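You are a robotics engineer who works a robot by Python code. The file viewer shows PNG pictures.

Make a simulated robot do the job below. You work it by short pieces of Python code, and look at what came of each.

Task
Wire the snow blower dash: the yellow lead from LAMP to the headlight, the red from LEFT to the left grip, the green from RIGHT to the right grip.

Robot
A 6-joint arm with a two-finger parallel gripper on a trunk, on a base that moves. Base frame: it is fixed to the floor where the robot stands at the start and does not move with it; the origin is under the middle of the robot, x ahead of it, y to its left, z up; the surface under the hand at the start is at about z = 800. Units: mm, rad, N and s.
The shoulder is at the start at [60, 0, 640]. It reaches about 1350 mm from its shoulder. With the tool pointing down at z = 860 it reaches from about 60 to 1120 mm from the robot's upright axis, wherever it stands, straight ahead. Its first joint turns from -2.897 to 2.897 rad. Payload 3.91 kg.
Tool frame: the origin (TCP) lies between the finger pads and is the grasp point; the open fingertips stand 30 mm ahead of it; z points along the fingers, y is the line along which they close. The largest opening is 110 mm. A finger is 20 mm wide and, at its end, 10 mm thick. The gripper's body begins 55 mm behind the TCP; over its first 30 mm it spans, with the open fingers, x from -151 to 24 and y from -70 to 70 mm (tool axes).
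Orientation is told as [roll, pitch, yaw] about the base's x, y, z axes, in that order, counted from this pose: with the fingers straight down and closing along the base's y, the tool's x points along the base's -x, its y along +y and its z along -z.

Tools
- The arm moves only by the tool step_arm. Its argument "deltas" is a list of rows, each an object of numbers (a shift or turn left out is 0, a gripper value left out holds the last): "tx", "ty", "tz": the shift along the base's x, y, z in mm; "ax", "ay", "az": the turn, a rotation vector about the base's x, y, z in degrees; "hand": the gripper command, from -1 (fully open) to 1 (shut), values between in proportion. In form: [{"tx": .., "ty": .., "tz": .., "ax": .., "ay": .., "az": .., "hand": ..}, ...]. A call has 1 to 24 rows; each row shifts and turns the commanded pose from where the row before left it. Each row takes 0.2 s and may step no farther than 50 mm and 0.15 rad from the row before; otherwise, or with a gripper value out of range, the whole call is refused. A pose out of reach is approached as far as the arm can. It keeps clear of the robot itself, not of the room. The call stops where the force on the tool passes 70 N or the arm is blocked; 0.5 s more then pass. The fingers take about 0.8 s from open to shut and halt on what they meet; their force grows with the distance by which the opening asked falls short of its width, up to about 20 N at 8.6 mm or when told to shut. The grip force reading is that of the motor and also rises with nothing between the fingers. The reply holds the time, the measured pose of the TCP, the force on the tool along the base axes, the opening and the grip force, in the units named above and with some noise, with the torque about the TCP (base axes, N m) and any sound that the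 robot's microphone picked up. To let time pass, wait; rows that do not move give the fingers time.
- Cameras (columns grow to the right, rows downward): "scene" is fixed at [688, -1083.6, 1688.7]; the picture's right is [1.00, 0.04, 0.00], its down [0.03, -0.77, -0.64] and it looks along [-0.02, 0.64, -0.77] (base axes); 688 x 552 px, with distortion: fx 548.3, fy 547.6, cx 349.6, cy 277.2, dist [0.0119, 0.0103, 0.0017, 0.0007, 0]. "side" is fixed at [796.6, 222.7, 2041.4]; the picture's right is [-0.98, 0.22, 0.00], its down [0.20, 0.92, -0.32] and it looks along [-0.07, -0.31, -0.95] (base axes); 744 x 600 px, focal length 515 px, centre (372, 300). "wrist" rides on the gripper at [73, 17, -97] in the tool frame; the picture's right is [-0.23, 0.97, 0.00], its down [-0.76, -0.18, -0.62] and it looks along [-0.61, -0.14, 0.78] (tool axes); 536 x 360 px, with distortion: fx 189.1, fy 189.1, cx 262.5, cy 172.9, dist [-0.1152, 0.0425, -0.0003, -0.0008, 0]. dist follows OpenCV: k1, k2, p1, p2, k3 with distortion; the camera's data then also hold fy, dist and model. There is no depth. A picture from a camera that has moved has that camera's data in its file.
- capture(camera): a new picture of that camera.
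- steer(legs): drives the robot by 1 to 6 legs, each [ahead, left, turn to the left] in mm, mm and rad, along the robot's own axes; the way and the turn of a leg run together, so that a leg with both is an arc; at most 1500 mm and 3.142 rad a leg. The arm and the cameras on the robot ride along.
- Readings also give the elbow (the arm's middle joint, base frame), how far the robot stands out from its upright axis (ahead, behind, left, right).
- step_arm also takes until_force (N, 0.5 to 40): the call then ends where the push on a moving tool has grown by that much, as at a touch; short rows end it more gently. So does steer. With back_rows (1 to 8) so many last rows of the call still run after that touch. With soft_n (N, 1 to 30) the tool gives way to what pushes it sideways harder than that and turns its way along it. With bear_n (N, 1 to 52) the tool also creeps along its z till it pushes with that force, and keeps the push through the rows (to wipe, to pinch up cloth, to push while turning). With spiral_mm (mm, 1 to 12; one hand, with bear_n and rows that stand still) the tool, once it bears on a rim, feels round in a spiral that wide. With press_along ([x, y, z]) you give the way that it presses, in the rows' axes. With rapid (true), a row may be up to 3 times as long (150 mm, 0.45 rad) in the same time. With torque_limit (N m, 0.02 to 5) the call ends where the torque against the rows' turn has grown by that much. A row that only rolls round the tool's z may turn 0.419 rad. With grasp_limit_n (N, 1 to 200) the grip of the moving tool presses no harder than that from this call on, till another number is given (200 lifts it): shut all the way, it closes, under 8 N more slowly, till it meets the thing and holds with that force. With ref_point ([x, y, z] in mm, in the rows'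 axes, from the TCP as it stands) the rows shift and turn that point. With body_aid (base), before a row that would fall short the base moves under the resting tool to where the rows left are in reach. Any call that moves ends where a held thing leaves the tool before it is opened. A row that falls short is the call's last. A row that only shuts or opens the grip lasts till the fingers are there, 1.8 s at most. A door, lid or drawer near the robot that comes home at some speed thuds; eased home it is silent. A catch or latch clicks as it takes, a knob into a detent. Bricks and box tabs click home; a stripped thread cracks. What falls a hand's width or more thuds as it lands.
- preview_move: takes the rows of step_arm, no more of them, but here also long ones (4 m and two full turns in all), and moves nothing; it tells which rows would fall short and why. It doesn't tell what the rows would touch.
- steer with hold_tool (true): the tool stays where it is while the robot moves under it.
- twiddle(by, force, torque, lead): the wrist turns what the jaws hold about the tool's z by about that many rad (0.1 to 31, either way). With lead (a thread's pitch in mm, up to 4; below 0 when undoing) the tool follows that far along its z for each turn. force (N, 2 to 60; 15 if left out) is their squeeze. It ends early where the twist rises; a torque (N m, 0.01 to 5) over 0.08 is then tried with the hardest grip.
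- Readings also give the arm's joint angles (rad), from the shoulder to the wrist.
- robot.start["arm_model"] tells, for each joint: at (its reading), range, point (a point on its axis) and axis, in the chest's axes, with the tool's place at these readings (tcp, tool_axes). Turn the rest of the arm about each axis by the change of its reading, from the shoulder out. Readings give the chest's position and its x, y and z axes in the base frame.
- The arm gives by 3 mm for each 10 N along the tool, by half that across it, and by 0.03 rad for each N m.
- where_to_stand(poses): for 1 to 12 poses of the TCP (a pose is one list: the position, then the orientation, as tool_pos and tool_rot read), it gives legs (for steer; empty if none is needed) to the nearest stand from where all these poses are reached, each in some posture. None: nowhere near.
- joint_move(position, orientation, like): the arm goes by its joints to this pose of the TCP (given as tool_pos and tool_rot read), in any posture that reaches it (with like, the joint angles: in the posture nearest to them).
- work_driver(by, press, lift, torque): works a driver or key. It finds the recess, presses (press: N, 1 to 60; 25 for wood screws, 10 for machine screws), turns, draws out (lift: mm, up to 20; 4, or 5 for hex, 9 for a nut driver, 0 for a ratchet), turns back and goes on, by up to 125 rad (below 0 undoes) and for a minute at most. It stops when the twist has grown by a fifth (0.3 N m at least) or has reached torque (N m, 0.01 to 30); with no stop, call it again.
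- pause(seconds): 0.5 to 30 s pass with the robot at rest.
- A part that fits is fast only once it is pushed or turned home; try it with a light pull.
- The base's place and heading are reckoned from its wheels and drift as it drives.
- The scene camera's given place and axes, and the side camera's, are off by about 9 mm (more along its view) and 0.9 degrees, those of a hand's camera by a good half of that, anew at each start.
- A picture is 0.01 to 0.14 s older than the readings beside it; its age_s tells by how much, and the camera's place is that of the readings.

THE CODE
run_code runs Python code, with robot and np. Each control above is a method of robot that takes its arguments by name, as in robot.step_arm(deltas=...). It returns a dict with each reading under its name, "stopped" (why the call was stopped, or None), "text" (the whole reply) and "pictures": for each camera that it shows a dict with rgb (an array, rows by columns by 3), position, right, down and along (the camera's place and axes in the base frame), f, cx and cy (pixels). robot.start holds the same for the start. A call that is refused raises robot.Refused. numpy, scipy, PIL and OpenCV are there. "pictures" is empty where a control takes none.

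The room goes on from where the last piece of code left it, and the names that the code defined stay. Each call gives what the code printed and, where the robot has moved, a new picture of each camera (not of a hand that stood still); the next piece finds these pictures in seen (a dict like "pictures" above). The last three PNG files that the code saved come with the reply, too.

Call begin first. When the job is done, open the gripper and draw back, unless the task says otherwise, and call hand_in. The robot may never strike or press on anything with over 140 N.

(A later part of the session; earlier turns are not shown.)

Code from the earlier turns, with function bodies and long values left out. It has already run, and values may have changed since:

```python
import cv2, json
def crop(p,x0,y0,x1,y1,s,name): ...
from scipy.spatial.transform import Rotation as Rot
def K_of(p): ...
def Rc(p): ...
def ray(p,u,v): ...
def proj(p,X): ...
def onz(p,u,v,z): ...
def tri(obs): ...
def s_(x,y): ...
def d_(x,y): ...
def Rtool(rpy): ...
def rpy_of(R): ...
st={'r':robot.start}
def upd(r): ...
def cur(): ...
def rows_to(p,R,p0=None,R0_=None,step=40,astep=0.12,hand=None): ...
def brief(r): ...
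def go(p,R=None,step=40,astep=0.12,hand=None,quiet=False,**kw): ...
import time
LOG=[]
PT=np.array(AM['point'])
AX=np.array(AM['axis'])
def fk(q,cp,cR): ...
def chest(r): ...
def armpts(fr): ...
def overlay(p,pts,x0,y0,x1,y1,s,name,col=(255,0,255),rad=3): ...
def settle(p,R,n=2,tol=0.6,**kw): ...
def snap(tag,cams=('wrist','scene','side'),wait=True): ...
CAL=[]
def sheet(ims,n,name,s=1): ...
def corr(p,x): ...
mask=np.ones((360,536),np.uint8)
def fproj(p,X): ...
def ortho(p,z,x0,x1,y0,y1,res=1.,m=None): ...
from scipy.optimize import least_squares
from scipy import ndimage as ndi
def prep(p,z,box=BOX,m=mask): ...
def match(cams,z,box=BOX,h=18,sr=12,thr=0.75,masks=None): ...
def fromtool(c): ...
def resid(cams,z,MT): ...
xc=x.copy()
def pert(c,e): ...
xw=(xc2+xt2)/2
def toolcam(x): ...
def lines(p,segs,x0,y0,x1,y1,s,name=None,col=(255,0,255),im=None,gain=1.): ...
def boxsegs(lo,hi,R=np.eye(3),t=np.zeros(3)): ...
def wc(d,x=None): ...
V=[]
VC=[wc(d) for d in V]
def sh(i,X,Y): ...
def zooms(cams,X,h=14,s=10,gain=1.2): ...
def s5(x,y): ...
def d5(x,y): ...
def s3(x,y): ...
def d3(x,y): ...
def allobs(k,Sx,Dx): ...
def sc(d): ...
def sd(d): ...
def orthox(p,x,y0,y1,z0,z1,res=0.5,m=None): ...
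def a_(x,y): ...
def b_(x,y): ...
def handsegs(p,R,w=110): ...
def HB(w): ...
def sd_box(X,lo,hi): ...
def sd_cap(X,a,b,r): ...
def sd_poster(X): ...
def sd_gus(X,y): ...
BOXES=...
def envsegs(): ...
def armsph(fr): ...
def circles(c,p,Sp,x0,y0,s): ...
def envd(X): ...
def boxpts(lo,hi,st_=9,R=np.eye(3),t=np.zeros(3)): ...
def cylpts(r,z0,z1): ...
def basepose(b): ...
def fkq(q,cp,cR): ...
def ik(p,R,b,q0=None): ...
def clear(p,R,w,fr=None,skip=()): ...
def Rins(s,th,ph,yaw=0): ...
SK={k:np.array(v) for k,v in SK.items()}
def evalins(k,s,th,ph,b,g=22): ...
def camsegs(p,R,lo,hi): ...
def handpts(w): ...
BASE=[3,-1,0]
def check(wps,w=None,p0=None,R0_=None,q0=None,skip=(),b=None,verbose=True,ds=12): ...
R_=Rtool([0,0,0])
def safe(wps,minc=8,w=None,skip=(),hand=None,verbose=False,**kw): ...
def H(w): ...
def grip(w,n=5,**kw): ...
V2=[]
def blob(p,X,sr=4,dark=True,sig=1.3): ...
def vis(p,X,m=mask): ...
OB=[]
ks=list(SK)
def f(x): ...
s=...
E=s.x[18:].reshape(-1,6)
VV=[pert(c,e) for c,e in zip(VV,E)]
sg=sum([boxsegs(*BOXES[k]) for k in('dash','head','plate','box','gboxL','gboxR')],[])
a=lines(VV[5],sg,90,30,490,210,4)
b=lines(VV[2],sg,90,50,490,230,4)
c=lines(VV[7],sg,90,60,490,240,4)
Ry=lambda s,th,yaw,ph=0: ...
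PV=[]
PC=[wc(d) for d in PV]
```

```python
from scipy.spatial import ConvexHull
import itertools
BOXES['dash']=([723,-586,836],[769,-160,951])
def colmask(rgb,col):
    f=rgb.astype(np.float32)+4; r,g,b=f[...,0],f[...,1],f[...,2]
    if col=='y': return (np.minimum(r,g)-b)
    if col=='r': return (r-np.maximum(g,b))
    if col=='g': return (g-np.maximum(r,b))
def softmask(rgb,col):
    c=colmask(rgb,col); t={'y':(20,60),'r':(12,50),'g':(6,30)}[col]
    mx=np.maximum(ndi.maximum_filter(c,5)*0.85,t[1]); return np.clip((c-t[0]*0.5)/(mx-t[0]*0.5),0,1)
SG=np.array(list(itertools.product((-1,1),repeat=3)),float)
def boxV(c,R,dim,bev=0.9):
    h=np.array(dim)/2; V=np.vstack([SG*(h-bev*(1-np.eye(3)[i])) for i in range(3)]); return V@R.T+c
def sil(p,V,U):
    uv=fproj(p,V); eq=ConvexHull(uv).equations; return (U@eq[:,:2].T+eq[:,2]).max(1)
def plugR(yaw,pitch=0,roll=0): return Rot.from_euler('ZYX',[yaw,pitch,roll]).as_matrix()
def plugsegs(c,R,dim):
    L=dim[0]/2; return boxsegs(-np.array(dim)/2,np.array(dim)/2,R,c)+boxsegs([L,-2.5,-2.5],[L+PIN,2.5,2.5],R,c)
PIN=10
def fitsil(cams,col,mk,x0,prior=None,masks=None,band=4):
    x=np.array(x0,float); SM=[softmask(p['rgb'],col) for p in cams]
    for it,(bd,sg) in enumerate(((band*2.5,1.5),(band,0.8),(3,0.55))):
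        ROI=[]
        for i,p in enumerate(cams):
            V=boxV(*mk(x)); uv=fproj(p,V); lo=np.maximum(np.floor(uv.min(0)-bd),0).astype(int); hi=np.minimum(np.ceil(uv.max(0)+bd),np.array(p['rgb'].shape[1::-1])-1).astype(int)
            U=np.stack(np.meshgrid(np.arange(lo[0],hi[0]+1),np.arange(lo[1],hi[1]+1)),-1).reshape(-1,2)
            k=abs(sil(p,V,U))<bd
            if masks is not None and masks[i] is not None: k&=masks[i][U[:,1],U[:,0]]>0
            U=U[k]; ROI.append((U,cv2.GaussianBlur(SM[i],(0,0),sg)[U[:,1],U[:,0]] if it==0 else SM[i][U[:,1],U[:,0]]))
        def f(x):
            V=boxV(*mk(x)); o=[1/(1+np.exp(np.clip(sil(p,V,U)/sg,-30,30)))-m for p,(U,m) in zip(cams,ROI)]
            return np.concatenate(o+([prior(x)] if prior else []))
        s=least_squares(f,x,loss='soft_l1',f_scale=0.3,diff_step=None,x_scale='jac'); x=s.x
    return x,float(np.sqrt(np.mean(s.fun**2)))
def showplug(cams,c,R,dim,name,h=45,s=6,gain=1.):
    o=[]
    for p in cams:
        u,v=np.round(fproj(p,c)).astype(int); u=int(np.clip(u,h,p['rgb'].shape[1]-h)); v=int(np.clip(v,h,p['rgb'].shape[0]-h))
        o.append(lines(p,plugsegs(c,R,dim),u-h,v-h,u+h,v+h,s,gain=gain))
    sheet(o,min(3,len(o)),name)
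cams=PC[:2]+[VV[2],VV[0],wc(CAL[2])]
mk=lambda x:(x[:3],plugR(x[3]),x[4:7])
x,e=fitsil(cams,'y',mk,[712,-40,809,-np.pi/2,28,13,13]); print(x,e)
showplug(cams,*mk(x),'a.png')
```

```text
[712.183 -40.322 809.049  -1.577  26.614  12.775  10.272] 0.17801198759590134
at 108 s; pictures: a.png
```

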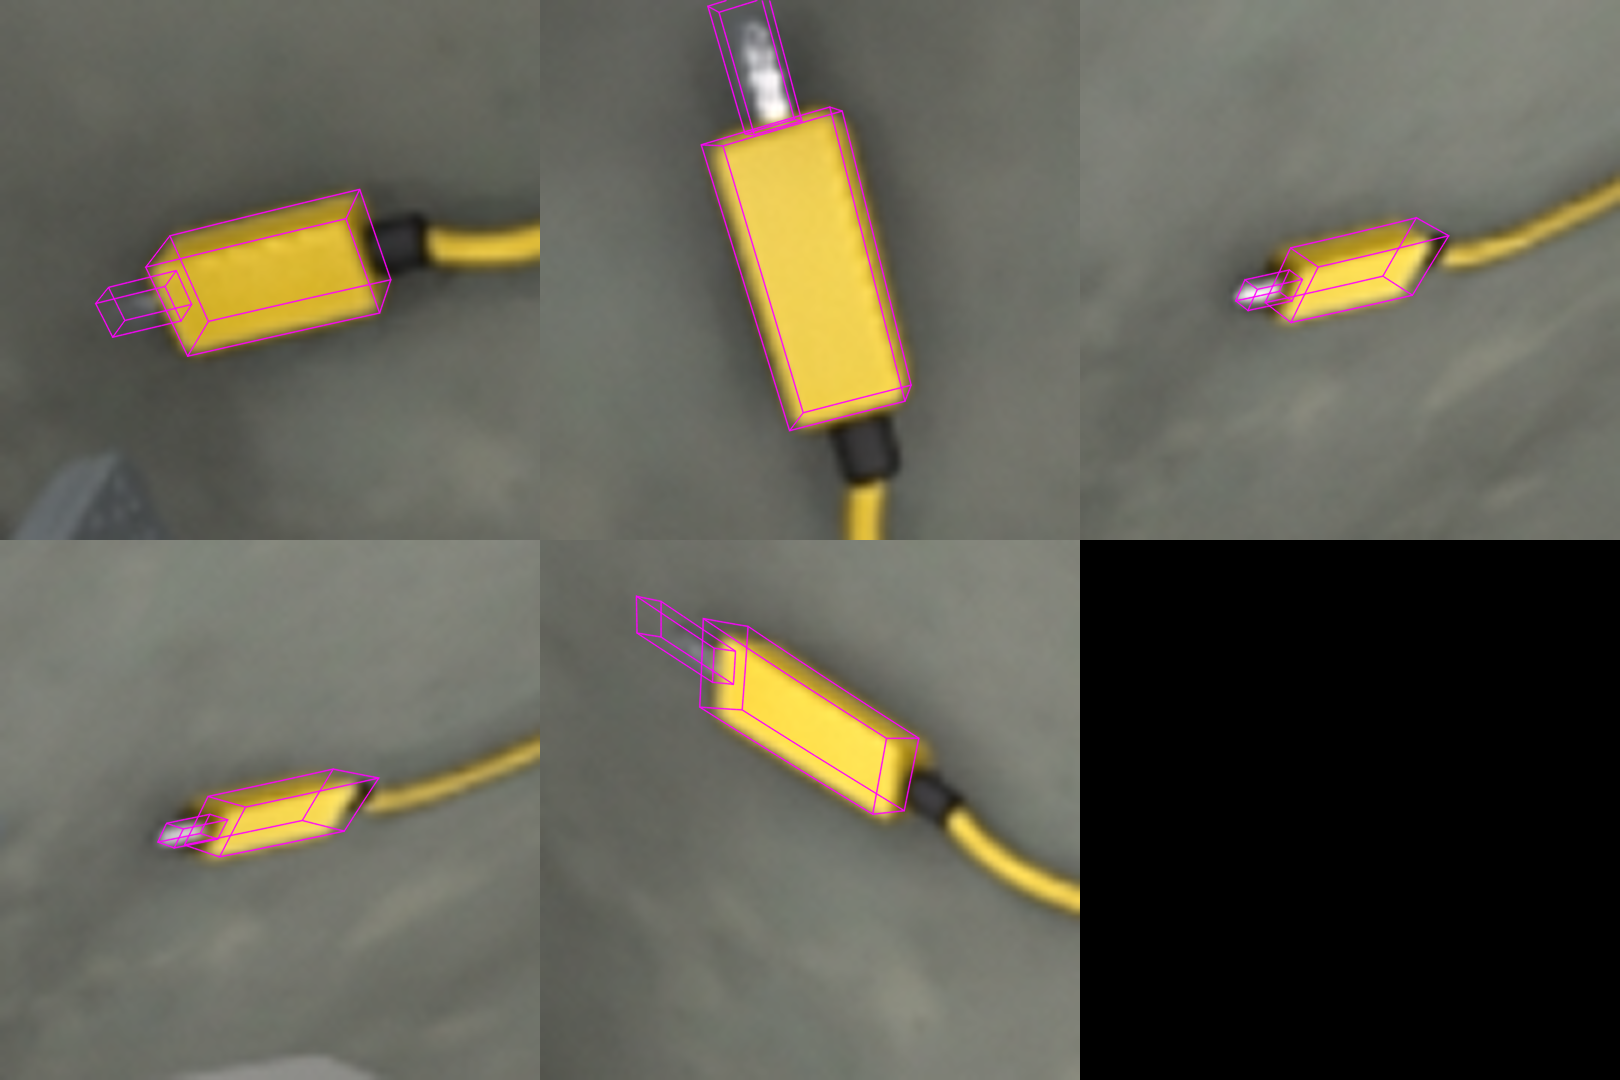

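```python
ZT=803.; BOXES['table']=([325,-3000,700],[965,3000,ZT]); DIM=np.array([26.6,12.8,11.])
def evalins(k,s,th,ph,b,g=26,full=False):
    R=Rins(s,th,ph); res=[];q=None
    for back,w in((17,22),(32,13)):
        p=SK[k]-[back,0,0]-R[:,2]*g; q,ok,fr=ik(p,R,b,q)
        if not ok: return (-999,'ik',''),q
        res+=clear(p,R,w,fr,skip=[('finger',n) for n in('box','head','plate','gboxL','gboxR','dash','postL','postR')])[:4]
    if full:
        o={}
        for c in sorted(res): o.setdefault(c[1:],c[0])
        return o,q
    return min(res),q
t0=time.time()
for k,s,ths,phs in(('LAMP',1,(4,7,10,13,16),(24,27,30,33)),('LEFT',1,(0,4,8,12,16),(-16,-20,-24,-28,-32)),('GR',-1,(8,14,20,26),(-36,-42,-48,-54)),('GR',1,(0,5,10),(-36,-42,-48))):
    for by in(120,0,-120,-240,-400):
        out=[(evalins(k,s,th,ph,[3,by,0])[0],th,ph) for th in ths for ph in phs]; out.sort(key=lambda o:-o[0][0])
        print(k,s,by,out[0],evalins(k,s,out[0][1],out[0][2],[3,by,0],full=True)[0])
print(time.time()-t0)
```

```text
LAMP 1 120 ((6.5, 'arm', 'poster'), 4, 30) {('arm', 'poster'): 6.5, ('body', 'box'): 6.5, ('cam', 'dash'): 8.9, ('cam', 'head'): 9.0}
LAMP 1 0 ((7.7, 'body', 'box'), 7, 30) {('body', 'box'): 7.7, ('arm', 'poster'): 10.0, ('cam', 'head'): 10.9, ('cam', 'dash'): 12.1}
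LAMP 1 -120 ((7.7, 'body', 'box'), 7, 30) {('body', 'box'): 7.7, ('cam', 'head'): 10.9, ('arm', 'poster'): 11.4, ('cam', 'dash'): 12.1}
LAMP 1 -240 ((7.7, 'body', 'box'), 7, 30) {('body', 'box'): 7.7, ('arm', 'poster'): 10.9, ('cam', 'head'): 10.9, ('cam', 'dash'): 12.1}
LAMP 1 -400 ((7.7, 'body', 'box'), 7, 30) {('body', 'box'): 7.7, ('arm', 'poster'): 8.9, ('cam', 'head'): 10.9, ('cam', 'dash'): 12.1}
LEFT 1 120 ((12.2, 'arm', 'gripL'), 4, -24) {('arm', 'gripL'): 12.2, ('arm', 'tubeL'): 15.2, ('cam', 'head'): 17.2, ('copper', 'gus1'): 18.8, ('body', 'plate'): 20.9}
LEFT 1 0 ((11.1, 'copper', 'gus1'), 8, -24) {('copper', 'gus1'): 11.1, ('arm', 'gripL'): 13.0, ('arm', 'tubeL'): 17.5, ('cam', 'head'): 19.2, ('copper', 'poster'): 21.9}
LEFT 1 -120 ((-999, 'ik', ''), 0, -16) (-999, 'ik', '')
LEFT 1 -240 ((11.8, 'arm', 'gripL'), 4, -24) {('arm', 'gripL'): 11.8, ('arm', 'tubeL'): 16.1, ('cam', 'head'): 17.2, ('copper', 'gus1'): 18.8, ('body', 'plate'): 20.9}
LEFT 1 -400 ((14.3, 'arm', 'gripL'), 4, -24) {('arm', 'gripL'): 14.3, ('cam', 'head'): 17.2, ('arm', 'tubeL'): 18.7, ('copper', 'gus1'): 18.8, ('body', 'plate'): 20.9, ('arm', 'poster'): 22.2}
GR -1 120 ((13.3, 'copper', 'dash'), 8, -48) {('copper', 'dash'): 13.3, ('body', 'tubeR'): 15.5, ('body', 'bendR'): 16.4, ('body', 'gripR'): 17.3, ('copper', 'head'): 20.0}
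GR -1 0 ((13.3, 'copper', 'dash'), 8, -48) {('copper', 'dash'): 13.3, ('body', 'tubeR'): 15.5, ('body', 'bendR'): 16.4, ('body', 'gripR'): 17.3, ('copper', 'head'): 20.0}
GR -1 -120 ((13.3, 'copper', 'dash'), 8, -48) {('copper', 'dash'): 13.3, ('body', 'tubeR'): 15.5, ('body', 'bendR'): 16.4, ('body', 'gripR'): 17.3, ('copper', 'head'): 20.0}
GR -1 -240 ((13.3, 'copper', 'dash'), 8, -48) {('copper', 'dash'): 13.3, ('body', 'tubeR'): 15.5, ('body', 'bendR'): 16.4, ('body', 'gripR'): 17.3, ('copper', 'head'): 20.0}
GR -1 -400 ((13.3, 'copper', 'dash'), 8, -48) {('copper', 'dash'): 13.3, ('body', 'tubeR'): 15.5, ('body', 'bendR'): 16.4, ('body', 'gripR'): 17.3, ('copper', 'head'): 20.0}
GR 1 120 ((11.8, 'copper', 'poster'), 5, -48) {('copper', 'poster'): 11.8, ('body', 'tubeR'): 14.0, ('body', 'bendR'): 14.2, ('arm', 'head'): 15.1, ('arm', 'plate'): 16.4, ('body', 'gripR'): 18.4}
GR 1 0 ((11.8, 'copper', 'poster'), 5, -48) {('copper', 'poster'): 11.8, ('body', 'tubeR'): 14.0, ('body', 'bendR'): 14.2, ('arm', 'head'): 17.0, ('body', 'dash'): 17.7, ('body', 'gripR'): 18.4}
GR 1 -120 ((4.2, 'copper', 'poster'), 10, -42) {('copper', 'poster'): 4.2, ('body', 'tubeR'): 5.9, ('body', 'gripR'): 7.1, ('body', 'bendR'): 9.5}
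GR 1 -240 ((-999, 'ik', ''), 0, -36) (-999, 'ik', '')
GR 1 -400 ((11.8, 'copper', 'poster'), 5, -48) {('copper', 'poster'): 11.8, ('body', 'tubeR'): 14.0, ('body', 'bendR'): 14.2, ('body', 'dash'): 17.7, ('body', 'gripR'): 17.7}
14.962813138961792
at 108 s; pictures: none, as the robot has not moved
```

```python
def graspPose(c,yaw,s,th,ph=0,g=None,rear=3.7):
    R=Rins(s,th,ph,yaw); a=np.array([np.cos(yaw),np.sin(yaw),0]); t=np.radians(th)
    if g is None: g=30-(c[2]-ZT-1.0-10*abs(np.sin(t)))/np.cos(t)
    return np.array(c,float)-a*rear-R[:,2]*g,R
def evalgrasp(c,yaw,s,th,ph=0,b=None,w=32):
    p,R=graspPose(c,yaw,s,th,ph); q,ok,fr=ik(p,R,BASE if b is None else b)
    if not ok: return (-999,'ik','')
    return clear(p,R,w,fr,skip=[('finger','table')])[0]
t0=time.time()
for yawd in(90,60,120,180,-90,0):
    print('pin yaw',yawd)
    for y in(-380,-330,-280,-230,-180,-60,-20):
        row=[]
        for x in(580,620,660):
            o=[(evalgrasp([x,y,809],np.radians(yawd),s,th),s,th) for s in(1,-1) for th in(-10,0,10,20)]; o.sort(key=lambda o:-o[0][0])
            row.append(' '.join(f'{a[0]:.0f}({s:+d},{t})' for a,s,t in o[:3] if a[0]>3) or '-')
        print('  ',y,' | '.join(f'{r:36s}' for r in row))
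print(time.time()-t0)
```

```text
pin yaw 90
   -380 -                                    | -                                    | -                                   
   -330 -                                    | -                                    | -                                   
   -280 -                                    | -                                    | -                                   
   -230 -                                    | 4(+1,0) 4(-1,0)                      | -                                   
   -180 -                                    | 10(-1,10) 10(+1,10)                  | -                                   
   -60 -                                    | -                                    | 10(-1,-10) 8(+1,-10)                
   -20 29(+1,-10) 26(-1,-10)                | 41(-1,-10) 35(+1,-10)                | 50(-1,-10) 10(-1,0) 8(+1,-10)       
pin yaw 60
   -380 -                                    | -                                    | -                                   
   -330 -                                    | -                                    | -                                   
   -280 -                                    | 4(+1,-10)                            | -                                   
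   -230 -                                    | 4(+1,0)                              | -                                   
   -180 -                                    | -                                    | -                                   
   -60 -                                    | -                                    | 10(-1,-10) 9(+1,-10)                
   -20 28(+1,-10) 28(-1,-10)                | 40(-1,-10) 40(+1,-10)                | 49(-1,-10) 37(+1,-10) 10(-1,0)      
pin yaw 120
   -380 -                                    | -                                    | -                                   
   -330 -                                    | -                                    | -                                   
   -280 -                                    | -                                    | 4(-1,-10)                           
   -230 -                                    | 6(-1,0)                              | -                                   
   -180 5(-1,10)                             | 8(-1,20)                             | -                                   
   -60 -                                    | -                                    | -                                   
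   -20 24(+1,-10) 11(-1,-10)                | 11(-1,-10)                           | 28(-1,-10) 8(-1,0)                  
pin yaw 180
   -380 -                                    | -                                    | -                                   
   -330 -                                    | -                                    | -                                   
   -280 -                                    | -                                    | -                                   
   -230 3(-1,10)                             | -                                    | -                                   
   -180 -                                    | -                                    | -                                   
   -60 -                                    | -                                    | -                                   
   -20 15(+1,20) 7(+1,-10) 6(+1,10)         | 25(+1,20) 14(+1,10) 5(+1,0)          | 30(+1,20) 24(+1,10) 14(+1,0)        
pin yaw -90
   -380 -                                    | -                                    | -                                   
   -330 -                                    | -                                    | -                                   
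   -280 -                                    | -                                    | -                                   
   -230 -                                    | 9(+1,0) 9(-1,0)                      | -                                   
   -180 -                                    | 5(-1,-10) 5(+1,-10)                  | -                                   
   -60 26(-1,20) 21(+1,20)                  | 30(+1,20) 23(-1,20) 9(+1,10)         | 30(+1,20) 18(+1,10) 8(-1,10)        
   -20 29(-1,10) 29(-1,20) 26(+1,10)        | 48(+1,10) 38(-1,10) 30(+1,20)        | 57(+1,10) 30(+1,20) 17(+1,0)        
pin yaw 0
   -380 -                                    | -                                    | -                                   
   -330 -                                    | -                                    | -                                   
   -280 -                                    | -                                    | -                                   
   -230 -                                    | 4(+1,0)                              | -                                   
   -180 -                                    | -                                    | -                                   
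   -60 25(-1,20)                            | -                                    | -                                   
   -20 29(-1,20) 11(-1,10) 4(-1,-10)        | 13(-1,20) 12(-1,-10) 4(-1,0)         | 22(-1,-10) 12(-1,0) 4(-1,10)        
25.46828031539917
at 108 s; pictures: none, as the robot has not moved
```

```python
t0=time.time()
for by in(0,130):
  for yawd in(90,110,70):
    print('base y',by,'pin yaw',yawd)
    for y in(-260,-230,-200,-170,-140,-110,-80):
        row=[]
        for x in(580,600,620,640):
            o=[(evalgrasp([x,y,809],np.radians(yawd),s,th,0,[3,by,0],w=28),s,th) for s in(1,-1) for th in(-25,-15,-5,3,10,17,25)]; o.sort(key=lambda o:-o[0][0])
            row.append(' '.join(f'{a[0]:.0f}({s:+d},{t})' for a,s,t in o[:2] if a[0]>3) or '-'+o[0][0][1]+o[0][0][2])
        print('  ',y,' | '.join(f'{r:24s}' for r in row))
print(time.time()-t0)
```

```text
base y 0 pin yaw 90
   -260 5(+1,-15) 5(-1,-15)      | -armgripL                | -armposter               | 8(-1,-5) 8(+1,-5)       
   -230 -armposter               | 7(+1,-5) 7(-1,-5)        | -armgripL                | 7(-1,3) 7(+1,3)         
   -200 -armposter               | 6(-1,3) 6(+1,3)          | 4(+1,3) 4(-1,3)          | 7(+1,10) 7(-1,10)       
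   -170 -armposter               | 7(-1,10) 7(+1,10)        | -armgripL                | 6(-1,17) 6(+1,17)       
   -140 -armposter               | 6(+1,17) 6(-1,17)        | -armgripL                | -armposter              
   -110 8(-1,-25) 7(+1,-25)      | 11(-1,-25) 11(+1,-25)    | 15(-1,-25) 15(+1,-25)    | 18(+1,-25) 16(-1,-25)   
   -80 21(+1,-25) 16(-1,-25)    | 18(+1,-25) 16(-1,-25)    | 16(-1,-25) 16(+1,-25)    | 16(-1,-25) 15(+1,-25)   
base y 0 pin yaw 110
   -260 -armposter               | 6(-1,-15) 6(+1,-15)      | -armgripL                | 4(-1,-5)                
   -230 -armposter               | 4(+1,-5) 4(-1,-5)        | 4(-1,-5)                 | 9(-1,3)                 
   -200 -armposter               | 6(-1,3)                  | 6(-1,10)                 | 10(-1,10) 5(-1,17)      
   -170 6(+1,10) 6(-1,10)        | -armposter               | 10(-1,17)                | 4(-1,17)                
   -140 -armgripL                | 4(-1,25)                 | 12(-1,25)                | -bodygboxL              
   -110 6(+1,-25)                | -armgripL                | -armgripL                | 7(-1,-25) 5(+1,-25)     
   -80 20(+1,-25)               | 16(+1,-25)               | 14(+1,-25)               | 16(-1,-25)              
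base y 0 pin yaw 70
   -260 3(+1,-15) 3(-1,-15)      | -armgripL                | -armposter               | -bodybox                
   -230 -armposter               | 6(+1,-5) 6(-1,-5)        | -armgripL                | 4(+1,3)                 
   -200 -armposter               | 4(-1,3) 4(+1,3)          | 4(+1,3) 4(-1,3)          | -armposter              
   -170 -armposter               | 3(-1,10)                 | 4(+1,10) 4(-1,10)        | -armgripL               
   -140 -armposter               | 3(-1,17) 3(+1,17)        | 4(+1,17) 3(-1,17)        | -armgripL               
   -110 7(-1,-25) 7(+1,-25)      | 11(-1,-25) 11(+1,-25)    | 15(-1,-25) 15(+1,-25)    | 9(+1,-25) 9(-1,-25)     
   -80 23(+1,-25) 16(-1,-25)    | 20(+1,-25) 16(-1,-25)    | 17(+1,-25) 16(-1,-25)    | 16(-1,-25) 15(+1,-25)   
base y 130 pin yaw 90
   -260 5(+1,-15) 5(-1,-15)      | -armposter               | 13(-1,-5) 13(+1,-5)      | 8(+1,-5) 8(-1,-5)       
   -230 10(-1,-5) 10(+1,-5)      | 8(+1,-5) 8(-1,-5)        | 12(+1,3) 12(-1,3)        | 22(-1,3) 15(+1,3)       
   -200 9(-1,3) 9(+1,3)          | 10(+1,3) 10(-1,3)        | 12(-1,10) 12(+1,10)      | 23(-1,10) 15(+1,10)     
   -170 10(-1,10) 10(+1,10)      | 9(+1,10) 8(-1,10)        | 13(-1,17) 13(+1,17)      | 15(+1,17) 15(-1,17)     
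   -140 12(-1,17) 12(+1,17)      | 8(+1,17) 8(-1,17)        | 11(+1,25) 11(-1,25)      | 7(+1,25) 7(-1,25)       
   -110 14(-1,25) 13(+1,25)      | 11(+1,25) 11(-1,25)      | 13(-1,-25) 13(+1,-25)    | 17(+1,-25) 16(-1,-25)   
   -80 21(+1,-25) 16(-1,-25)    | 18(+1,-25) 16(-1,-25)    | 16(-1,-25) 16(+1,-25)    | 16(-1,-25) 15(+1,-25)   
base y 130 pin yaw 110
   -260 -armposter               | 8(+1,-15) 8(-1,-15)      | 9(-1,-5)                 | 20(-1,-5) 10(-1,3)      
   -230 7(-1,-5) 7(+1,-5)        | 10(-1,-5) 7(+1,-5)       | 16(-1,3) 6(-1,10)        | 15(-1,3) 10(-1,10)      
   -200 12(+1,3) 12(-1,3)        | 11(-1,10) 7(-1,3)        | 22(-1,10) 10(-1,17)      | 10(-1,10) 5(-1,17)      
   -170 7(+1,17) 7(-1,17)        | 18(-1,17) 3(-1,25)       | 21(-1,17) 14(-1,25)      | 4(-1,17)                
   -140 13(-1,25) 7(+1,25)       | 20(-1,25)                | 12(-1,25)                | -bodygboxL              
   -110 8(+1,-25)                | -armgripL                | -armgripL                | 5(-1,-25) 5(+1,-25)     
   -80 20(+1,-25)               | 16(+1,-25)               | 14(+1,-25)               | 16(-1,-25)              
base y 130 pin yaw 70
   -260 4(+1,-15) 4(-1,-15)      | 4(-1,-5) 4(+1,-5)        | 16(+1,-5)                | -bodybox                
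   -230 9(-1,-5) 6(+1,-5)        | 7(+1,-5) 7(-1,-5)        | 9(+1,3) 6(-1,3)          | 6(+1,3)                 
   -200 7(-1,3)                  | 10(-1,3) 8(+1,3)         | 6(-1,10) 5(+1,3)         | 13(+1,10)               
   -170 5(-1,10)                 | 10(-1,10)                | 5(+1,10) 5(-1,10)        | 13(+1,17) 8(-1,17)      
   -140 -armposter               | 10(-1,17) 5(+1,17)       | 5(+1,17) 5(-1,17)        | 8(-1,25) 8(+1,25)       
   -110 6(-1,-25) 6(+1,-25)      | 13(-1,25) 13(+1,25)      | 14(-1,-25) 14(+1,-25)    | 9(+1,-25) 9(-1,-25)     
   -80 23(+1,-25) 16(-1,-25)    | 20(+1,-25) 16(-1,-25)    | 17(+1,-25) 16(-1,-25)    | 16(-1,-25) 15(+1,-25)   
52.852171659469604
at 108 s; pictures: none, as the robot has not moved
```

```python
cY=np.array([712.2,-40.3,809.]);yY=-1.577
for th in(7,8,9,10): 
    p,R=graspPose(cY,yY,1,th); q,ok,fr=ik(p,R,BASE); print(th,p.round(1),clear(p,R,30,fr,skip=[('finger','table')])[:2],evalins('LAMP',1,th,30,BASE,full=True)[0],evalins('LAMP',1,th,28,BASE,full=True)[0])
R=Rins(1,8,29); pin=SK['LAMP']-[32,0,0]-R[:,2]*26; q,ok,fr=ik(pin,R,BASE); print(pin,q)
for dv in([0,0,1],[0,-.3,1],[0,-.55,1],[-.2,-.2,1],[-.3,0,1]):
    dv=np.array(dv)
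    print(dv,[clear(pin+dv*t,R,13,ik(pin+dv*t,R,BASE,q)[2])[0] for t in(10,20,40,60,90,130,180)])
```

```text
7 [712.2 -33.4 835. ] [(7.4, 'cam', 'gboxL'), (39.1, 'arm', 'gripL')] {('body', 'box'): 7.7, ('arm', 'poster'): 10.0, ('cam', 'head'): 10.9, ('cam', 'dash'): 12.1} {('cam', 'head'): 6.9, ('body', 'box'): 10.3, ('arm', 'poster'): 12.9, ('cam', 'dash'): 15.2}
8 [712.2 -32.9 835.1] [(8.7, 'cam', 'gboxL'), (41.9, 'cam', 'postL')] {('body', 'box'): 8.5, ('arm', 'poster'): 8.9, ('cam', 'head'): 11.6, ('cam', 'dash'): 13.1} {('cam', 'head'): 7.3, ('body', 'box'): 10.9, ('arm', 'poster'): 11.8, ('cam', 'dash'): 16.2}
9 [712.2 -32.5 835.2] [(10.5, 'cam', 'gboxL'), (43.3, 'cam', 'postL')] {('arm', 'poster'): 7.4, ('body', 'box'): 9.4, ('cam', 'head'): 11.9, ('cam', 'dash'): 14.0} {('cam', 'head'): 7.6, ('arm', 'poster'): 9.9, ('body', 'box'): 11.7, ('cam', 'dash'): 17.2, ('copper', 'poster'): 22.1}
10 [712.3 -32.  835.3] [(12.7, 'cam', 'gboxL'), (44.8, 'cam', 'postL')] {('arm', 'poster'): 5.5, ('body', 'box'): 10.4, ('cam', 'head'): 12.6, ('cam', 'dash'): 15.0, ('copper', 'poster'): 22.0} {('arm', 'poster'): 8.2, ('cam', 'head'): 8.5, ('body', 'box'): 12.5, ('cam', 'dash'): 18.1, ('copper', 'poster'): 21.6}
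[ 659.039 -385.407  891.103] [0.702 0.291 0.    1.598 0.474 1.495 2.381]
[0 0 1] [(9.7, 'cam', 'head'), (9.7, 'cam', 'head'), (2.9, 'copper', 'poster'), (-2.4, 'copper', 'poster'), (-2.3, 'copper', 'poster'), (-2.4, 'copper', 'poster'), (11.6, 'copper', 'poster')]
[ 0.  -0.3  1. ] [(12.7, 'cam', 'head'), (12.9, 'copper', 'poster'), (2.9, 'copper', 'poster'), (-2.4, 'copper', 'poster'), (-2.3, 'copper', 'poster'), (-2.4, 'copper', 'poster'), (11.6, 'copper', 'poster')]
[ 0.   -0.55  1.  ] [(15.2, 'cam', 'head'), (12.9, 'copper', 'poster'), (2.9, 'copper', 'poster'), (-2.4, 'copper', 'poster'), (-2.3, 'copper', 'poster'), (-2.4, 'copper', 'poster'), (11.6, 'copper', 'poster')]
[-0.2 -0.2  1. ] [(11.7, 'cam', 'head'), (9.4, 'copper', 'poster'), (-2.0, 'copper', 'poster'), (-2.2, 'copper', 'poster'), (-2.4, 'copper', 'poster'), (-2.2, 'copper', 'poster'), (16.1, 'copper', 'poster')]
[-0.3  0.   1. ] [(9.7, 'cam', 'head'), (7.7, 'copper', 'poster'), (-2.3, 'copper', 'poster'), (-2.3, 'copper', 'poster'), (-2.3, 'copper', 'poster'), (-2.4, 'copper', 'poster'), (18.8, 'copper', 'poster')]
at 108 s; pictures: none, as the robot has not moved
```

```python
from scipy.optimize import minimize
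G0=np.array([320,-900,790.]);GR_=3.;GN=(223,470,170)
def buildsdf():
    global SDF,SDFn
    SDF=np.zeros(GN,np.float32)
    Y,Z=np.meshgrid(G0[1]+GR_*np.arange(GN[1]),G0[2]+GR_*np.arange(GN[2]),indexing='ij')
    for i in range(GN[0]):
        X=np.stack([np.full_like(Y,G0[0]+GR_*i),Y,Z],-1); o=envd(X); o.pop('table')
        SDF[i]=np.min(list(o.values()),0)
t0=time.time(); buildsdf(); print(time.time()-t0)
def sdf(X):
    I=((X-G0)/GR_); Ic=np.clip(I,0,np.array(GN)-1)
    return ndi.map_coordinates(SDF,Ic.T,order=1)+np.linalg.norm(I-Ic,axis=1)*GR_*0.8
L1=np.linalg.norm(PT[3]-PT[1]);L2=np.linalg.norm(PT[5]-PT[3]);DEL=np.arcsin((PT[5]-PT[3])[2]/L2)-np.arcsin(AX[4][2])
TS=np.arange(0,480,15.);RS=np.where(TS==0,56,np.where(TS<100,44,np.where(TS<300,42,52)))
def fastarm(p,R,b):
    sh_=basepose(b)[0]+[-1.7,0,.7]; w=p-R[:,2]*205; d=w-sh_; r=np.hypot(d[0],d[1]); e=np.array([d[0]/r,d[1]/r,0]); D_=min(np.linalg.norm(d),L1+L2-1)
    a=np.arctan2(d[2],r)-np.arccos((L2*L2+D_*D_-L1*L1)/(2*L2*D_))-DEL
    ax=e*np.cos(a)+[0,0,np.sin(a)]; a5=np.cross(ax,R[:,2]); a5/=np.linalg.norm(a5)+1e-9
    return np.vstack([w-TS[:,None]*ax,w+25*a5,w-25*a5]),np.r_[RS,50,50]
def alld(p,R,w,b,extra=None):
    X,nm=handpts(w); fin=nm=='finger'
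    if extra is not None: X=np.vstack([X,extra]); fin=np.r_[fin,np.ones(len(extra),bool)]
    X=X@R.T+p; d=sdf(X)+np.where(fin,6,0); d=np.minimum(d,X[:,2]-ZT+np.where(fin,25,0))
    A,r=fastarm(p,R,b); return np.r_[d,sdf(A)-r]
def plan(wps,w,n=10,b=None,extra=None,sub=4,pen=None,iters=60,tau=6.,wl=0.002,fix=()):
    b=BASE if b is None else b
    Pp=np.array([np.array(p,float) for p,R in wps]);Rr=Rot.from_matrix(np.array([R for p,R in wps]))
    from scipy.spatial.transform import Slerp
    L=np.r_[0,np.cumsum(np.linalg.norm(np.diff(Pp,axis=0),axis=1)+150*(Rr[1:]*Rr[:-1].inv()).magnitude())]; tt=np.linspace(0,L[-1],n+1); tt[-1]=L[-1]
    P0=np.stack([np.interp(tt,L,Pp[:,i]) for i in range(3)],1); Q0=Slerp(L,Rr)(tt)
    Aq=np.zeros((n*sub+1,n+1))
    for i in range(n*sub+1):
        k=min(i//sub,n-1);u=i/sub-k;Aq[i,k]=1-u;Aq[i,k+1]=u
    def poses(x):
        x=np.vstack([np.zeros(6),x.reshape(-1,6),np.zeros(6)]); return P0+x[:,:3],Rot.from_rotvec(x[:,3:]/150)*Q0
    def c1(p,R):
        d=alld(p,R,w,b,extra); m=d.min(); sm=m-1.5*np.log(np.exp(-(d[d<m+12]-m)/1.5).sum())*0.5
        u=(20-sm)/tau; c=np.exp(u) if u<4 else np.exp(4)*(u-3)
        return c+(pen(p,R) if pen else 0)
    E3=[Rot.from_rotvec(np.eye(3)[i]*0.5/150).as_matrix() for i in range(3)]
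    def fg(x):
        Pw,Qw=poses(x); Ps=Aq@Pw; Qs=Slerp(np.arange(n+1),Qw)(np.arange(n*sub+1)/sub).as_matrix(); g=np.zeros((len(Ps),6)); F=0
        for i,(p,R) in enumerate(zip(Ps,Qs)):
            c=c1(p,R);F+=c
            if c>0.01:
                for k in range(3): g[i,k]=(c1(p+np.eye(3)[k]*.5,R)-c)/.5; g[i,3+k]=(c1(p,E3[k]@R)-c)/.5
        Gw=Aq.T@g; dd=np.c_[np.diff(Pw,axis=0),150*(Qw[1:]*Qw[:-1].inv()).as_rotvec()]
        F+=wl*(dd**2).sum(); Gw[1:]+=2*wl*dd; Gw[:-1]-=2*wl*dd
        return F,Gw[1:-1].ravel()
    s=minimize(fg,np.zeros((n-1)*6),jac=True,method='L-BFGS-B',options=dict(maxiter=iters,maxfun=iters*2))
    Pw,Qw=poses(s.x); return list(zip(Pw,Qw.as_matrix()))
def desc(path):
    for p,R in path: print(p.round(0),np.degrees(rpy_of(R)).round(0))
def plugpts(s,th,g=26,rear=3.7):
    Rt=Rins(s,th,0); X=np.vstack([boxpts([-22,-6.5,-5.5],[13.3,6.5,5.5],6),boxpts([13.3,-2.5,-2.5],[23.3,2.5,2.5],5)])+[rear,0,0]
    return X@Rt+[0,0,g]
R=Rins(1,8,29); pre=SK['LAMP']-[32,0,0]-R[:,2]*26
t0=time.time()
path=plan([([600,-330,1110],Rins(1,0,0,-1.2)),([630,-400,1000],Rins(1,0,10,-0.9)),([650,-390,910],Rins(1,5,25,-0.5)),(pre,R)],13,n=8,extra=plugpts(1,8))
print(time.time()-t0); desc(path)
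q0=ik(*path[0],BASE)[0]; check(path[1:],13,*path[0],q0)
```

```text
84.65733480453491
34.73030614852905
[ 600. -330. 1110.] [  0.   0. 111.]
[ 610. -343. 1075.] [ -0.   0. 109.]
[ 620. -357. 1040.] [ -0.   0. 106.]
[ 625. -370. 1005.] [ -1.   1. 105.]
[ 625. -382.  969.] [ -2.   2. 106.]
[ 626. -392.  929.] [ -4.   2. 111.]
[ 636. -401.  900.] [ -7.  -0. 124.]
[ 649. -400.  884.] [-12.  -2. 147.]
[ 659. -385.  891.] [-29.   7. 176.]
leg 0 [ 610. -343. 1075.] (65.5, 'copper', 'poster', np.float64(1.0)) q [ 0.56  0.09  0.    1.47 -0.    1.58 -2.46]
leg 1 [ 620. -357. 1040.] (44.0, 'copper', 'poster', np.float64(1.0)) q [ 0.57  0.11  0.    1.5  -0.    1.52 -2.42]
leg 2 [ 625. -370. 1005.] (38.5, 'copper', 'poster', np.float64(0.5)) q [ 0.58  0.13  0.    1.55 -0.    1.44 -2.42]
leg 3 [ 625. -382.  969.] (32.9, 'body', 'plate', np.float64(1.0)) q [ 0.6   0.13  0.    1.61  0.01  1.34 -2.45]
leg 4 [ 626. -392.  929.] (28.1, 'copper', 'poster', np.float64(0.75)) q [ 0.61  0.15  0.    1.67  0.04  1.25 -2.56]
leg 5 [ 636. -401.  900.] (24.3, 'body', 'plate', np.float64(1.0)) q [ 0.64  0.19  0.    1.67  0.13  1.25 -2.85]
leg 6 [ 649. -400.  884.] (-999, 'ik', '[ 0.65  0.21  0.    1.66  0.17  1.28 -3.04]', np.float64(0.43)) q [ 0.65  0.24  0.    1.64  0.21  1.33 -3.28]
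leg 7 [ 659. -385.  891.] (-999, 'ik', '[ 0.66  0.24  0.    1.64  0.24  1.33 -3.34]', np.float64(0.09)) q [ 0.7   0.29  0.    1.6   0.47  1.49 -3.9 ]
at 108 s; pictures: none, as the robot has not moved
```

```python
t0=time.time()
R=Rins(1,8,29); pre=SK['LAMP']-[32,0,0]-R[:,2]*26
pathL=plan([([615,-330,1100],Rins(1,8,0,1.4)),([620,-380,1000],Rins(1,5,0,1.25)),([635,-390,920],Rins(1,5,15,0.9)),([650,-390,890],Rins(1,5,25,0.4)),(pre,R)],13,n=8,extra=plugpts(1,8))
print(time.time()-t0); desc(pathL)
q0=ik(*pathL[0],BASE)[0]; check(pathL[1:],13,*pathL[0],q0)
```

```text
19.31430149078369
[ 615. -330. 1100.] [   0.    8. -100.]
[ 619. -344. 1063.] [  -2.   11. -102.]
[ 623. -360. 1027.] [  -4.   15. -104.]
[ 627. -380.  995.] [  -6.   20. -109.]
[ 628. -403.  972.] [  -8.   24. -119.]
[ 641. -426.  952.] [ -13.   25. -130.]
[ 647. -441.  934.] [ -19.   23. -145.]
[ 649. -434.  907.] [ -25.   14. -161.]
[ 659. -385.  891.] [-29.   7. 176.]
leg 0 [ 619. -344. 1063.] (51.2, 'copper', 'poster', np.float64(1.0)) q [0.6  0.14 0.   1.43 0.15 1.67 1.18]
leg 1 [ 623. -360. 1027.] (45.8, 'copper', 'poster', np.float64(0.5)) q [0.63 0.18 0.   1.46 0.21 1.66 1.18]
leg 2 [ 627. -380.  995.] (36.8, 'copper', 'poster', np.float64(1.0)) q [0.67 0.22 0.   1.48 0.28 1.66 1.21]
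leg 3 [ 628. -403.  972.] (31.0, 'copper', 'gripR', np.float64(0.67)) q [0.72 0.25 0.   1.49 0.36 1.64 1.3 ]
leg 4 [ 641. -426.  952.] (30.0, 'body', 'head', np.float64(0.33)) q [0.75 0.3  0.   1.46 0.41 1.65 1.44]
leg 5 [ 647. -441.  934.] (25.2, 'arm', 'gripR', np.float64(1.0)) q [0.76 0.33 0.   1.46 0.44 1.62 1.66]
leg 6 [ 649. -434.  907.] (19.3, 'cam', 'head', np.float64(0.5)) q [0.74 0.34 0.   1.49 0.4  1.6  1.97]
leg 7 [ 659. -385.  891.] (9.7, 'cam', 'head', np.float64(1.0)) q [0.7  0.29 0.   1.6  0.47 1.49 2.38]
at 108 s; pictures: none, as the robot has not moved
```

```python
pg,Rg=graspPose(cY,yY,1,8)
grip(30)
safe([(pg+[0,20,22],Rg),(pg+[0,0,18],Rg)],minc=6,skip=[('finger','table')])
r=settle(pg+[0,0,16],Rg); brief(r)
d=snap('pregrasp',cams=('wrist',)); c=wc(d)
mkf=lambda x:(np.r_[x[:2],809.],plugR(x[2]),DIM)
x,e=fitsil([c],'y',mkf,[*cY[:2],yY]); print(x,e)
p,R=cur(); w=st['r']['gripper_width']
def fingsegs(p,R,w): return boxsegs([-10,w/2,5],[10,w/2+10,30],R,p)+boxsegs([-10,-w/2-10,5],[10,-w/2,30],R,p)
lines(c,plugsegs(*mkf(x))+fingsegs(p,R,w),180,70,340,220,6,'a.png');
```

```text
t 109.8 pos [712.6, 25.3, 850.5] rot [0.002, 0.003, 1.57] F [0.2, 0.2, -0.4] T [0.03, -0.02, -0.02] w 29.9 gf 0.2 stop None {}
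min clearance (10.3, 'cam', 'gboxL', np.float64(1.0))
t 111.4 pos [712.8, -33.8, 854.3] rot [0.0, 0.135, 1.568] F [0.4, 0.2, -0.4] T [0.03, 0.0, 0.03] w 29.9 gf 0.0 stop None {}
t 113.0 pos [712.6, -32.5, 852.9] rot [0.001, 0.134, 1.567] F [-0.4, 0.5, 1.2] T [-0.03, -0.05, -0.03] w 29.9 gf 0.0 stop None {}
[711.816 -40.967  -1.573] 0.09630135279682504
at 114 s; pictures: scene, wrist, side, a.png
```

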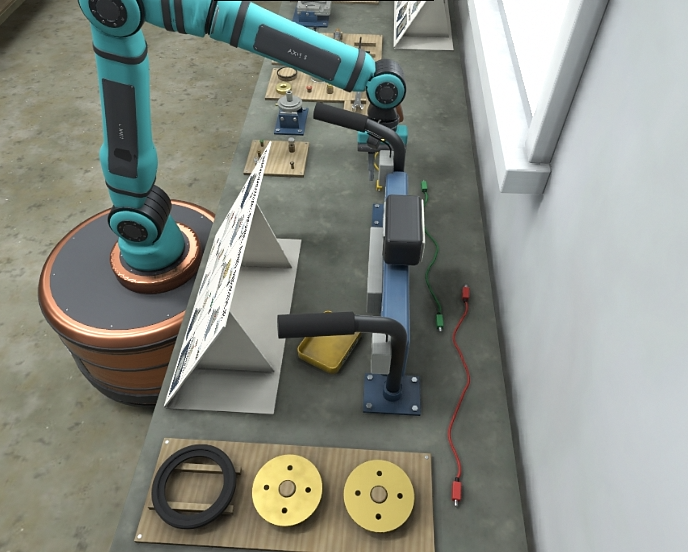

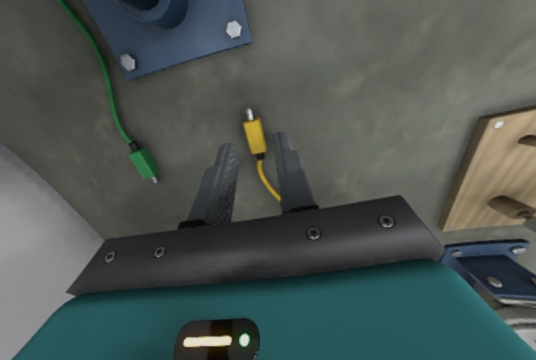

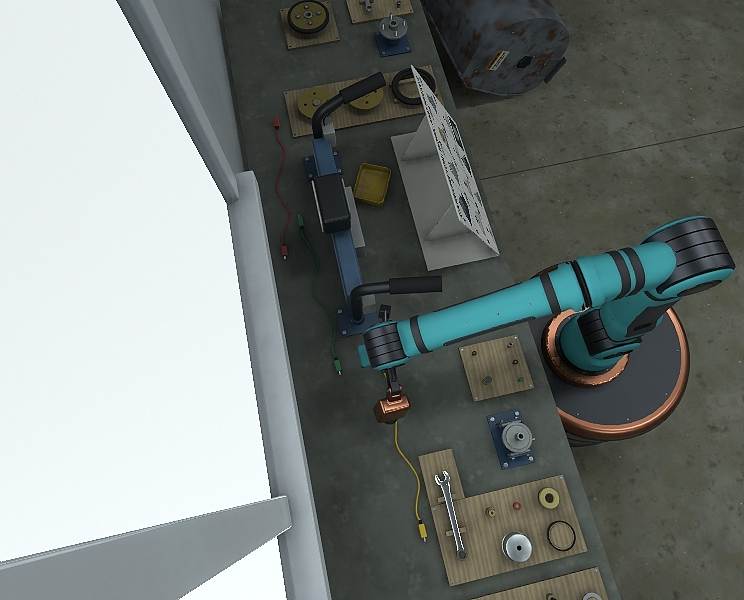

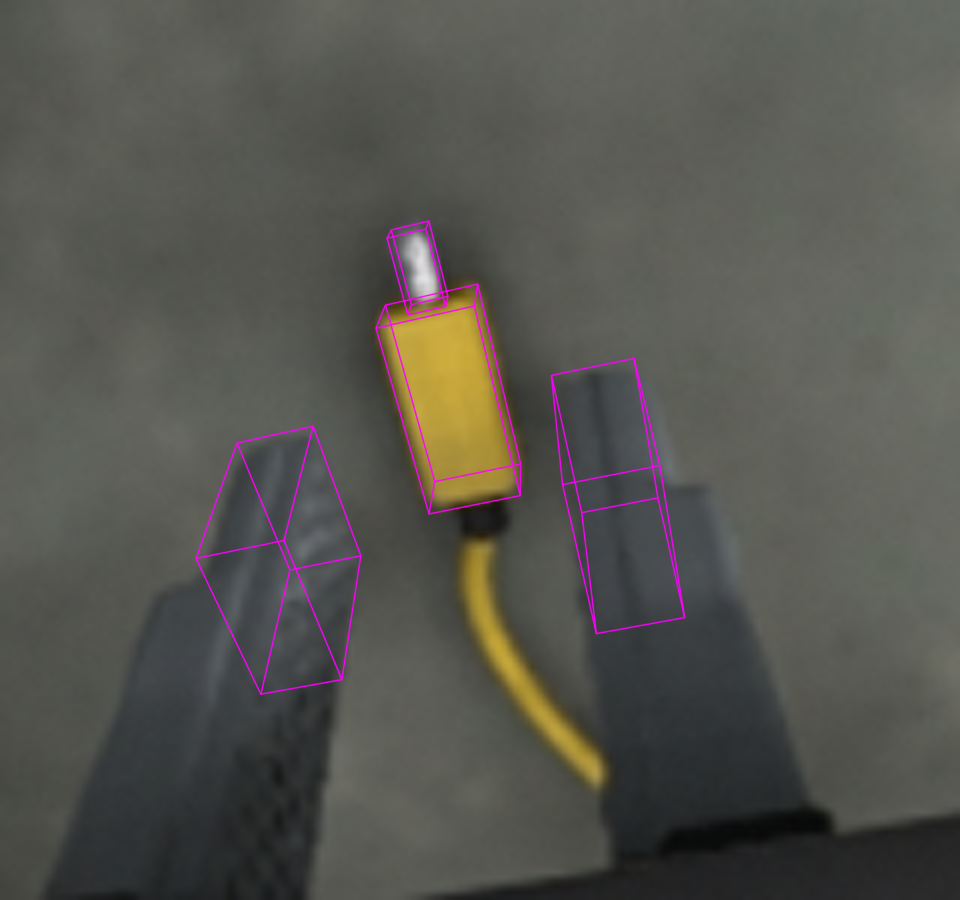

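```python
def rel(dx=0,dy=0,dz=0,n=1,still=0,hand=None,rv=(0,0,0),pr=True,**kw):
    row=dict(tx=dx/n,ty=dy/n,tz=dz/n,ax=rv[0]/n,ay=rv[1]/n,az=rv[2]/n); row={k:float(v) for k,v in row.items()}
    if hand is not None: row['hand']=hand
    r=upd(robot.step_arm(deltas=[dict(row) for _ in range(n)]+[{'tx':0.}]*still,**kw))
    if pr: brief(r)
    return r
rel(-0.6,-0.8,-12,n=3,still=2)
r=rel(dz=-10,n=10,until_force=3); print(r['text'])
r=upd(robot.pause(seconds=0.6)); brief(r)
```

```text
t 114.6 pos [711.3, -33.1, 840.3] rot [0.001, 0.136, 1.567] F [0.5, 0.2, 1.3] T [-0.01, -0.04, -0.01] w 29.9 gf 0.0 stop None {}
t 116.8 pos [711.5, -32.2, 831.2] rot [0.001, 0.136, 1.567] F [0.0, 0.5, 2.8] T [-0.02, -0.02, 0.0] w 29.9 gf 0.1 stop None {}
time_s: 116.8
tool_pos: [711.5, -32.2, 831.2]
tool_rot: [0.001, 0.136, 1.567]
contact_force: [0.0, 0.5, 2.8]
wrist_torque: [-0.02, -0.02, 0.0]
gripper_width: 29.9
grip_force: 0.1
joint angles: [0.009, 0.143, 0.0, 1.852, -0.148, 1.148, -1.515]
elbow: [190.5, 0.3, 1217.1]
joints allow a turn about the tool's z of: [4.538, -1.396]
robot x, y, heading: [3.0, -1.1, 0.0]
stands out: [768.0, 305.0, 305.0, 305.0]
chest position: [61.4, 0.6, 639.3]
chest axes: [[1.0, 0.0, -0.0036], [0.0, 1.0, 0.0], [0.0036, 0.0, 1.0]]
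t 117.4 pos [711.4, -32.2, 831.2] rot [-0.001, 0.134, 1.567] F [0.3, -1.0, 3.0] T [0.0, -0.1, 0.0] w 29.9 gf 0.1 stop None {}
at 117 s; pictures: scene, wrist, side
```

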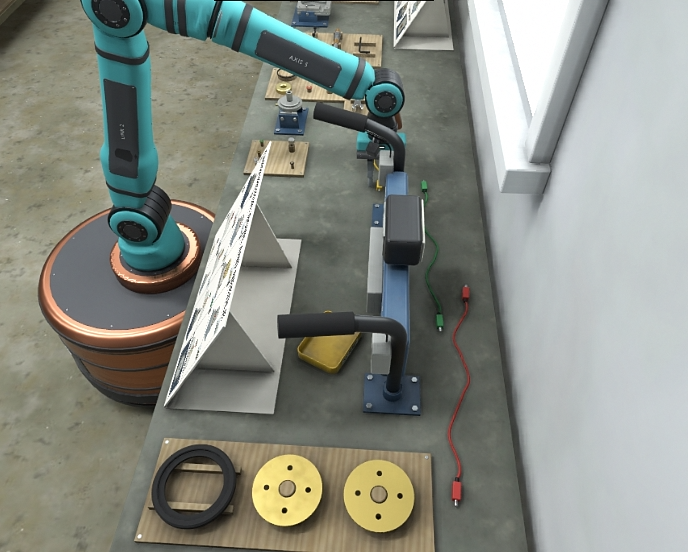

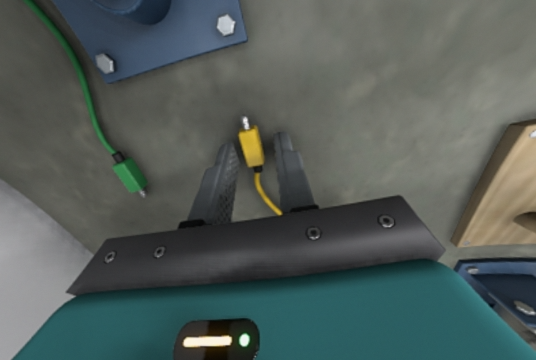

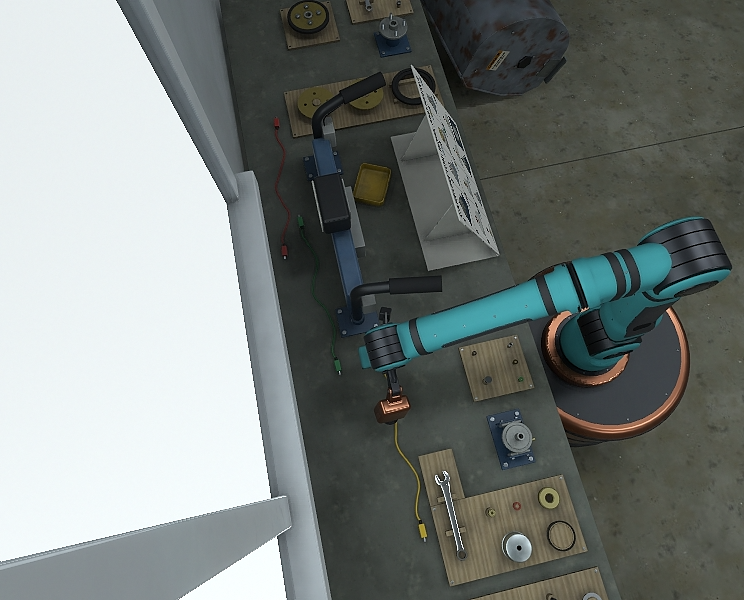

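```python
dT=snap('touch',cams=('wrist',))
rel(dz=1.6,still=2)
def mask_for(w):
    m=np.ones((360,536),np.uint8); tc=toolcam(xw)
    cv2.fillPoly(m,[np.array([(0,360),(0,320),(60,285),(100,226),(402,190),(430,200),(450,260),(536,340),(536,360)])],0)
    for sgn in(1,-1):
        for lo,hi in(([-11,w/2-1,5],[11,w/2+11,31]),([-11,w/2-1,-40],[11,w/2+16,12]),([-13,w/2-1,-55],[13,w/2+19,-36])):
            V=np.array(list(itertools.product(*zip(lo,hi))),float)*[1,sgn,1]; uv=fproj(tc,V)
            cv2.fillConvexPoly(m,cv2.convexHull(np.round(uv).astype(np.int32)),0)
    return m
def wc0(d): return wc(d,np.zeros(6))
yel=[d for d in LOG if d['tag'] in('yel','pregrasp')]
CS=CAL+PV[:2]+yel+[dT]; n=len(CS); b0=[wc0(d) for d in CS]; mks=[mask_for(d['r']['gripper_width']) for d in CS]
MT=match([corr(c,xc) for c in b0],800.,sr=7,masks=mks,thr=0.78); print(len(MT),np.bincount(np.r_[MT[:,0],MT[:,1]].astype(int)))
DS=V2+[V[i] for i in(0,1,2,5)]; d0=[wc0(d) for d in DS]; OB2=[o for o in OB if o[1]!=6]; nd=len(DS)
pT=np.array(dT['r']['tool_pos']);RT=Rtool(dT['r']['tool_rot'])
SIG=np.array([.6,.6,.8,.0013,.0013,.0013])
def f(x,usetouch=True):
    E=x[25:].reshape(-1,6); cams=[pert(corr(c,x),e) for c,e in zip(b0+d0,E)]; X=x[7:25].reshape(6,3)
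    r1=resid(cams[:n],x[6],MT)/1.5
    r2=np.concatenate([(fproj(cams[n+i],X[ks.index(k)])-[u,v])/0.15 for k,i,u,v in OB2])
    tcx=toolcam(x); cT=cams[n-1]; Rw=Rc(cT).T@Rc(tcx); pw=cT['position']-Rw@tcx['position']
    tip=min((pw+Rw@[a,b,30])[2] for a in(-10,10) for b in(-20,20))
    return np.r_[r1,r2,(E/SIG).ravel(),(tip-x[6])/0.4*usetouch]
x0=np.r_[xc,np.array([SK[k] for k in ks]).ravel(),np.zeros(6*(n+nd))]
for ut in(False,True):
    s=least_squares(f,x0,args=(ut,),loss='soft_l1',x_scale=np.r_[[1,1,1,.005,.005,.005,1],np.ones(18),[1,1,1,.002,.002,.002]*(n+nd)],max_nfev=15)
    print(ut,s.x[:7]*[1,1,1,1e3,1e3,1e3,1],'touch res',f(s.x)[-1]*0.4,'cost',s.cost,toolcam(s.x)['position']); print(s.x[7:25].reshape(6,3))
print(s.x[25:].reshape(-1,6)[n-1])
```

```text
t 118.6 pos [711.4, -32.2, 831.2] rot [0.001, 0.134, 1.567] F [1.2, 0.2, -0.2] T [0.02, -0.02, 0.01] w 29.7 gf 0.4 stop None {}
code10:23: RuntimeWarning: overflow encountered in cast
  X,Y=np.meshgrid(xs,ys,indexing='ij'); uv=fproj(p,np.stack([X,Y,np.full_like(X,z)],-1)).astype(np.float32)
4211 [925 462 619 505 331 656 634 547 468 777 553 741  85 110 646 206 157]
False [  4.531  -0.218   0.759  -5.89   -6.29   -1.922 800.371] touch res -0.3820551557049612 cost 146.38535912413252 [ 72.277  21.417 -95.7  ]
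[[ 693.229 -318.059  869.793]
 [ 692.995 -373.129  869.448]
 [ 692.591 -428.17   869.442]
 [ 715.623 -373.28   980.011]
 [ 705.954 -145.418  933.54 ]
 [ 703.567 -601.687  931.952]]
True [  4.528  -0.407   0.971  -5.872  -6.312  -1.9   800.047] touch res -0.06452147254617557 cost 146.46167245885601 [ 72.293  21.417 -95.417]
[[ 693.266 -318.059  869.526]
 [ 693.033 -373.127  869.183]
 [ 692.631 -428.165  869.177]
 [ 715.648 -373.276  979.751]
 [ 705.982 -145.423  933.273]
 [ 703.611 -601.676  931.686]]
[ 0.118  0.001 -0.092 -0.     0.    -0.001]
at 119 s; pictures: scene, wrist, side
```

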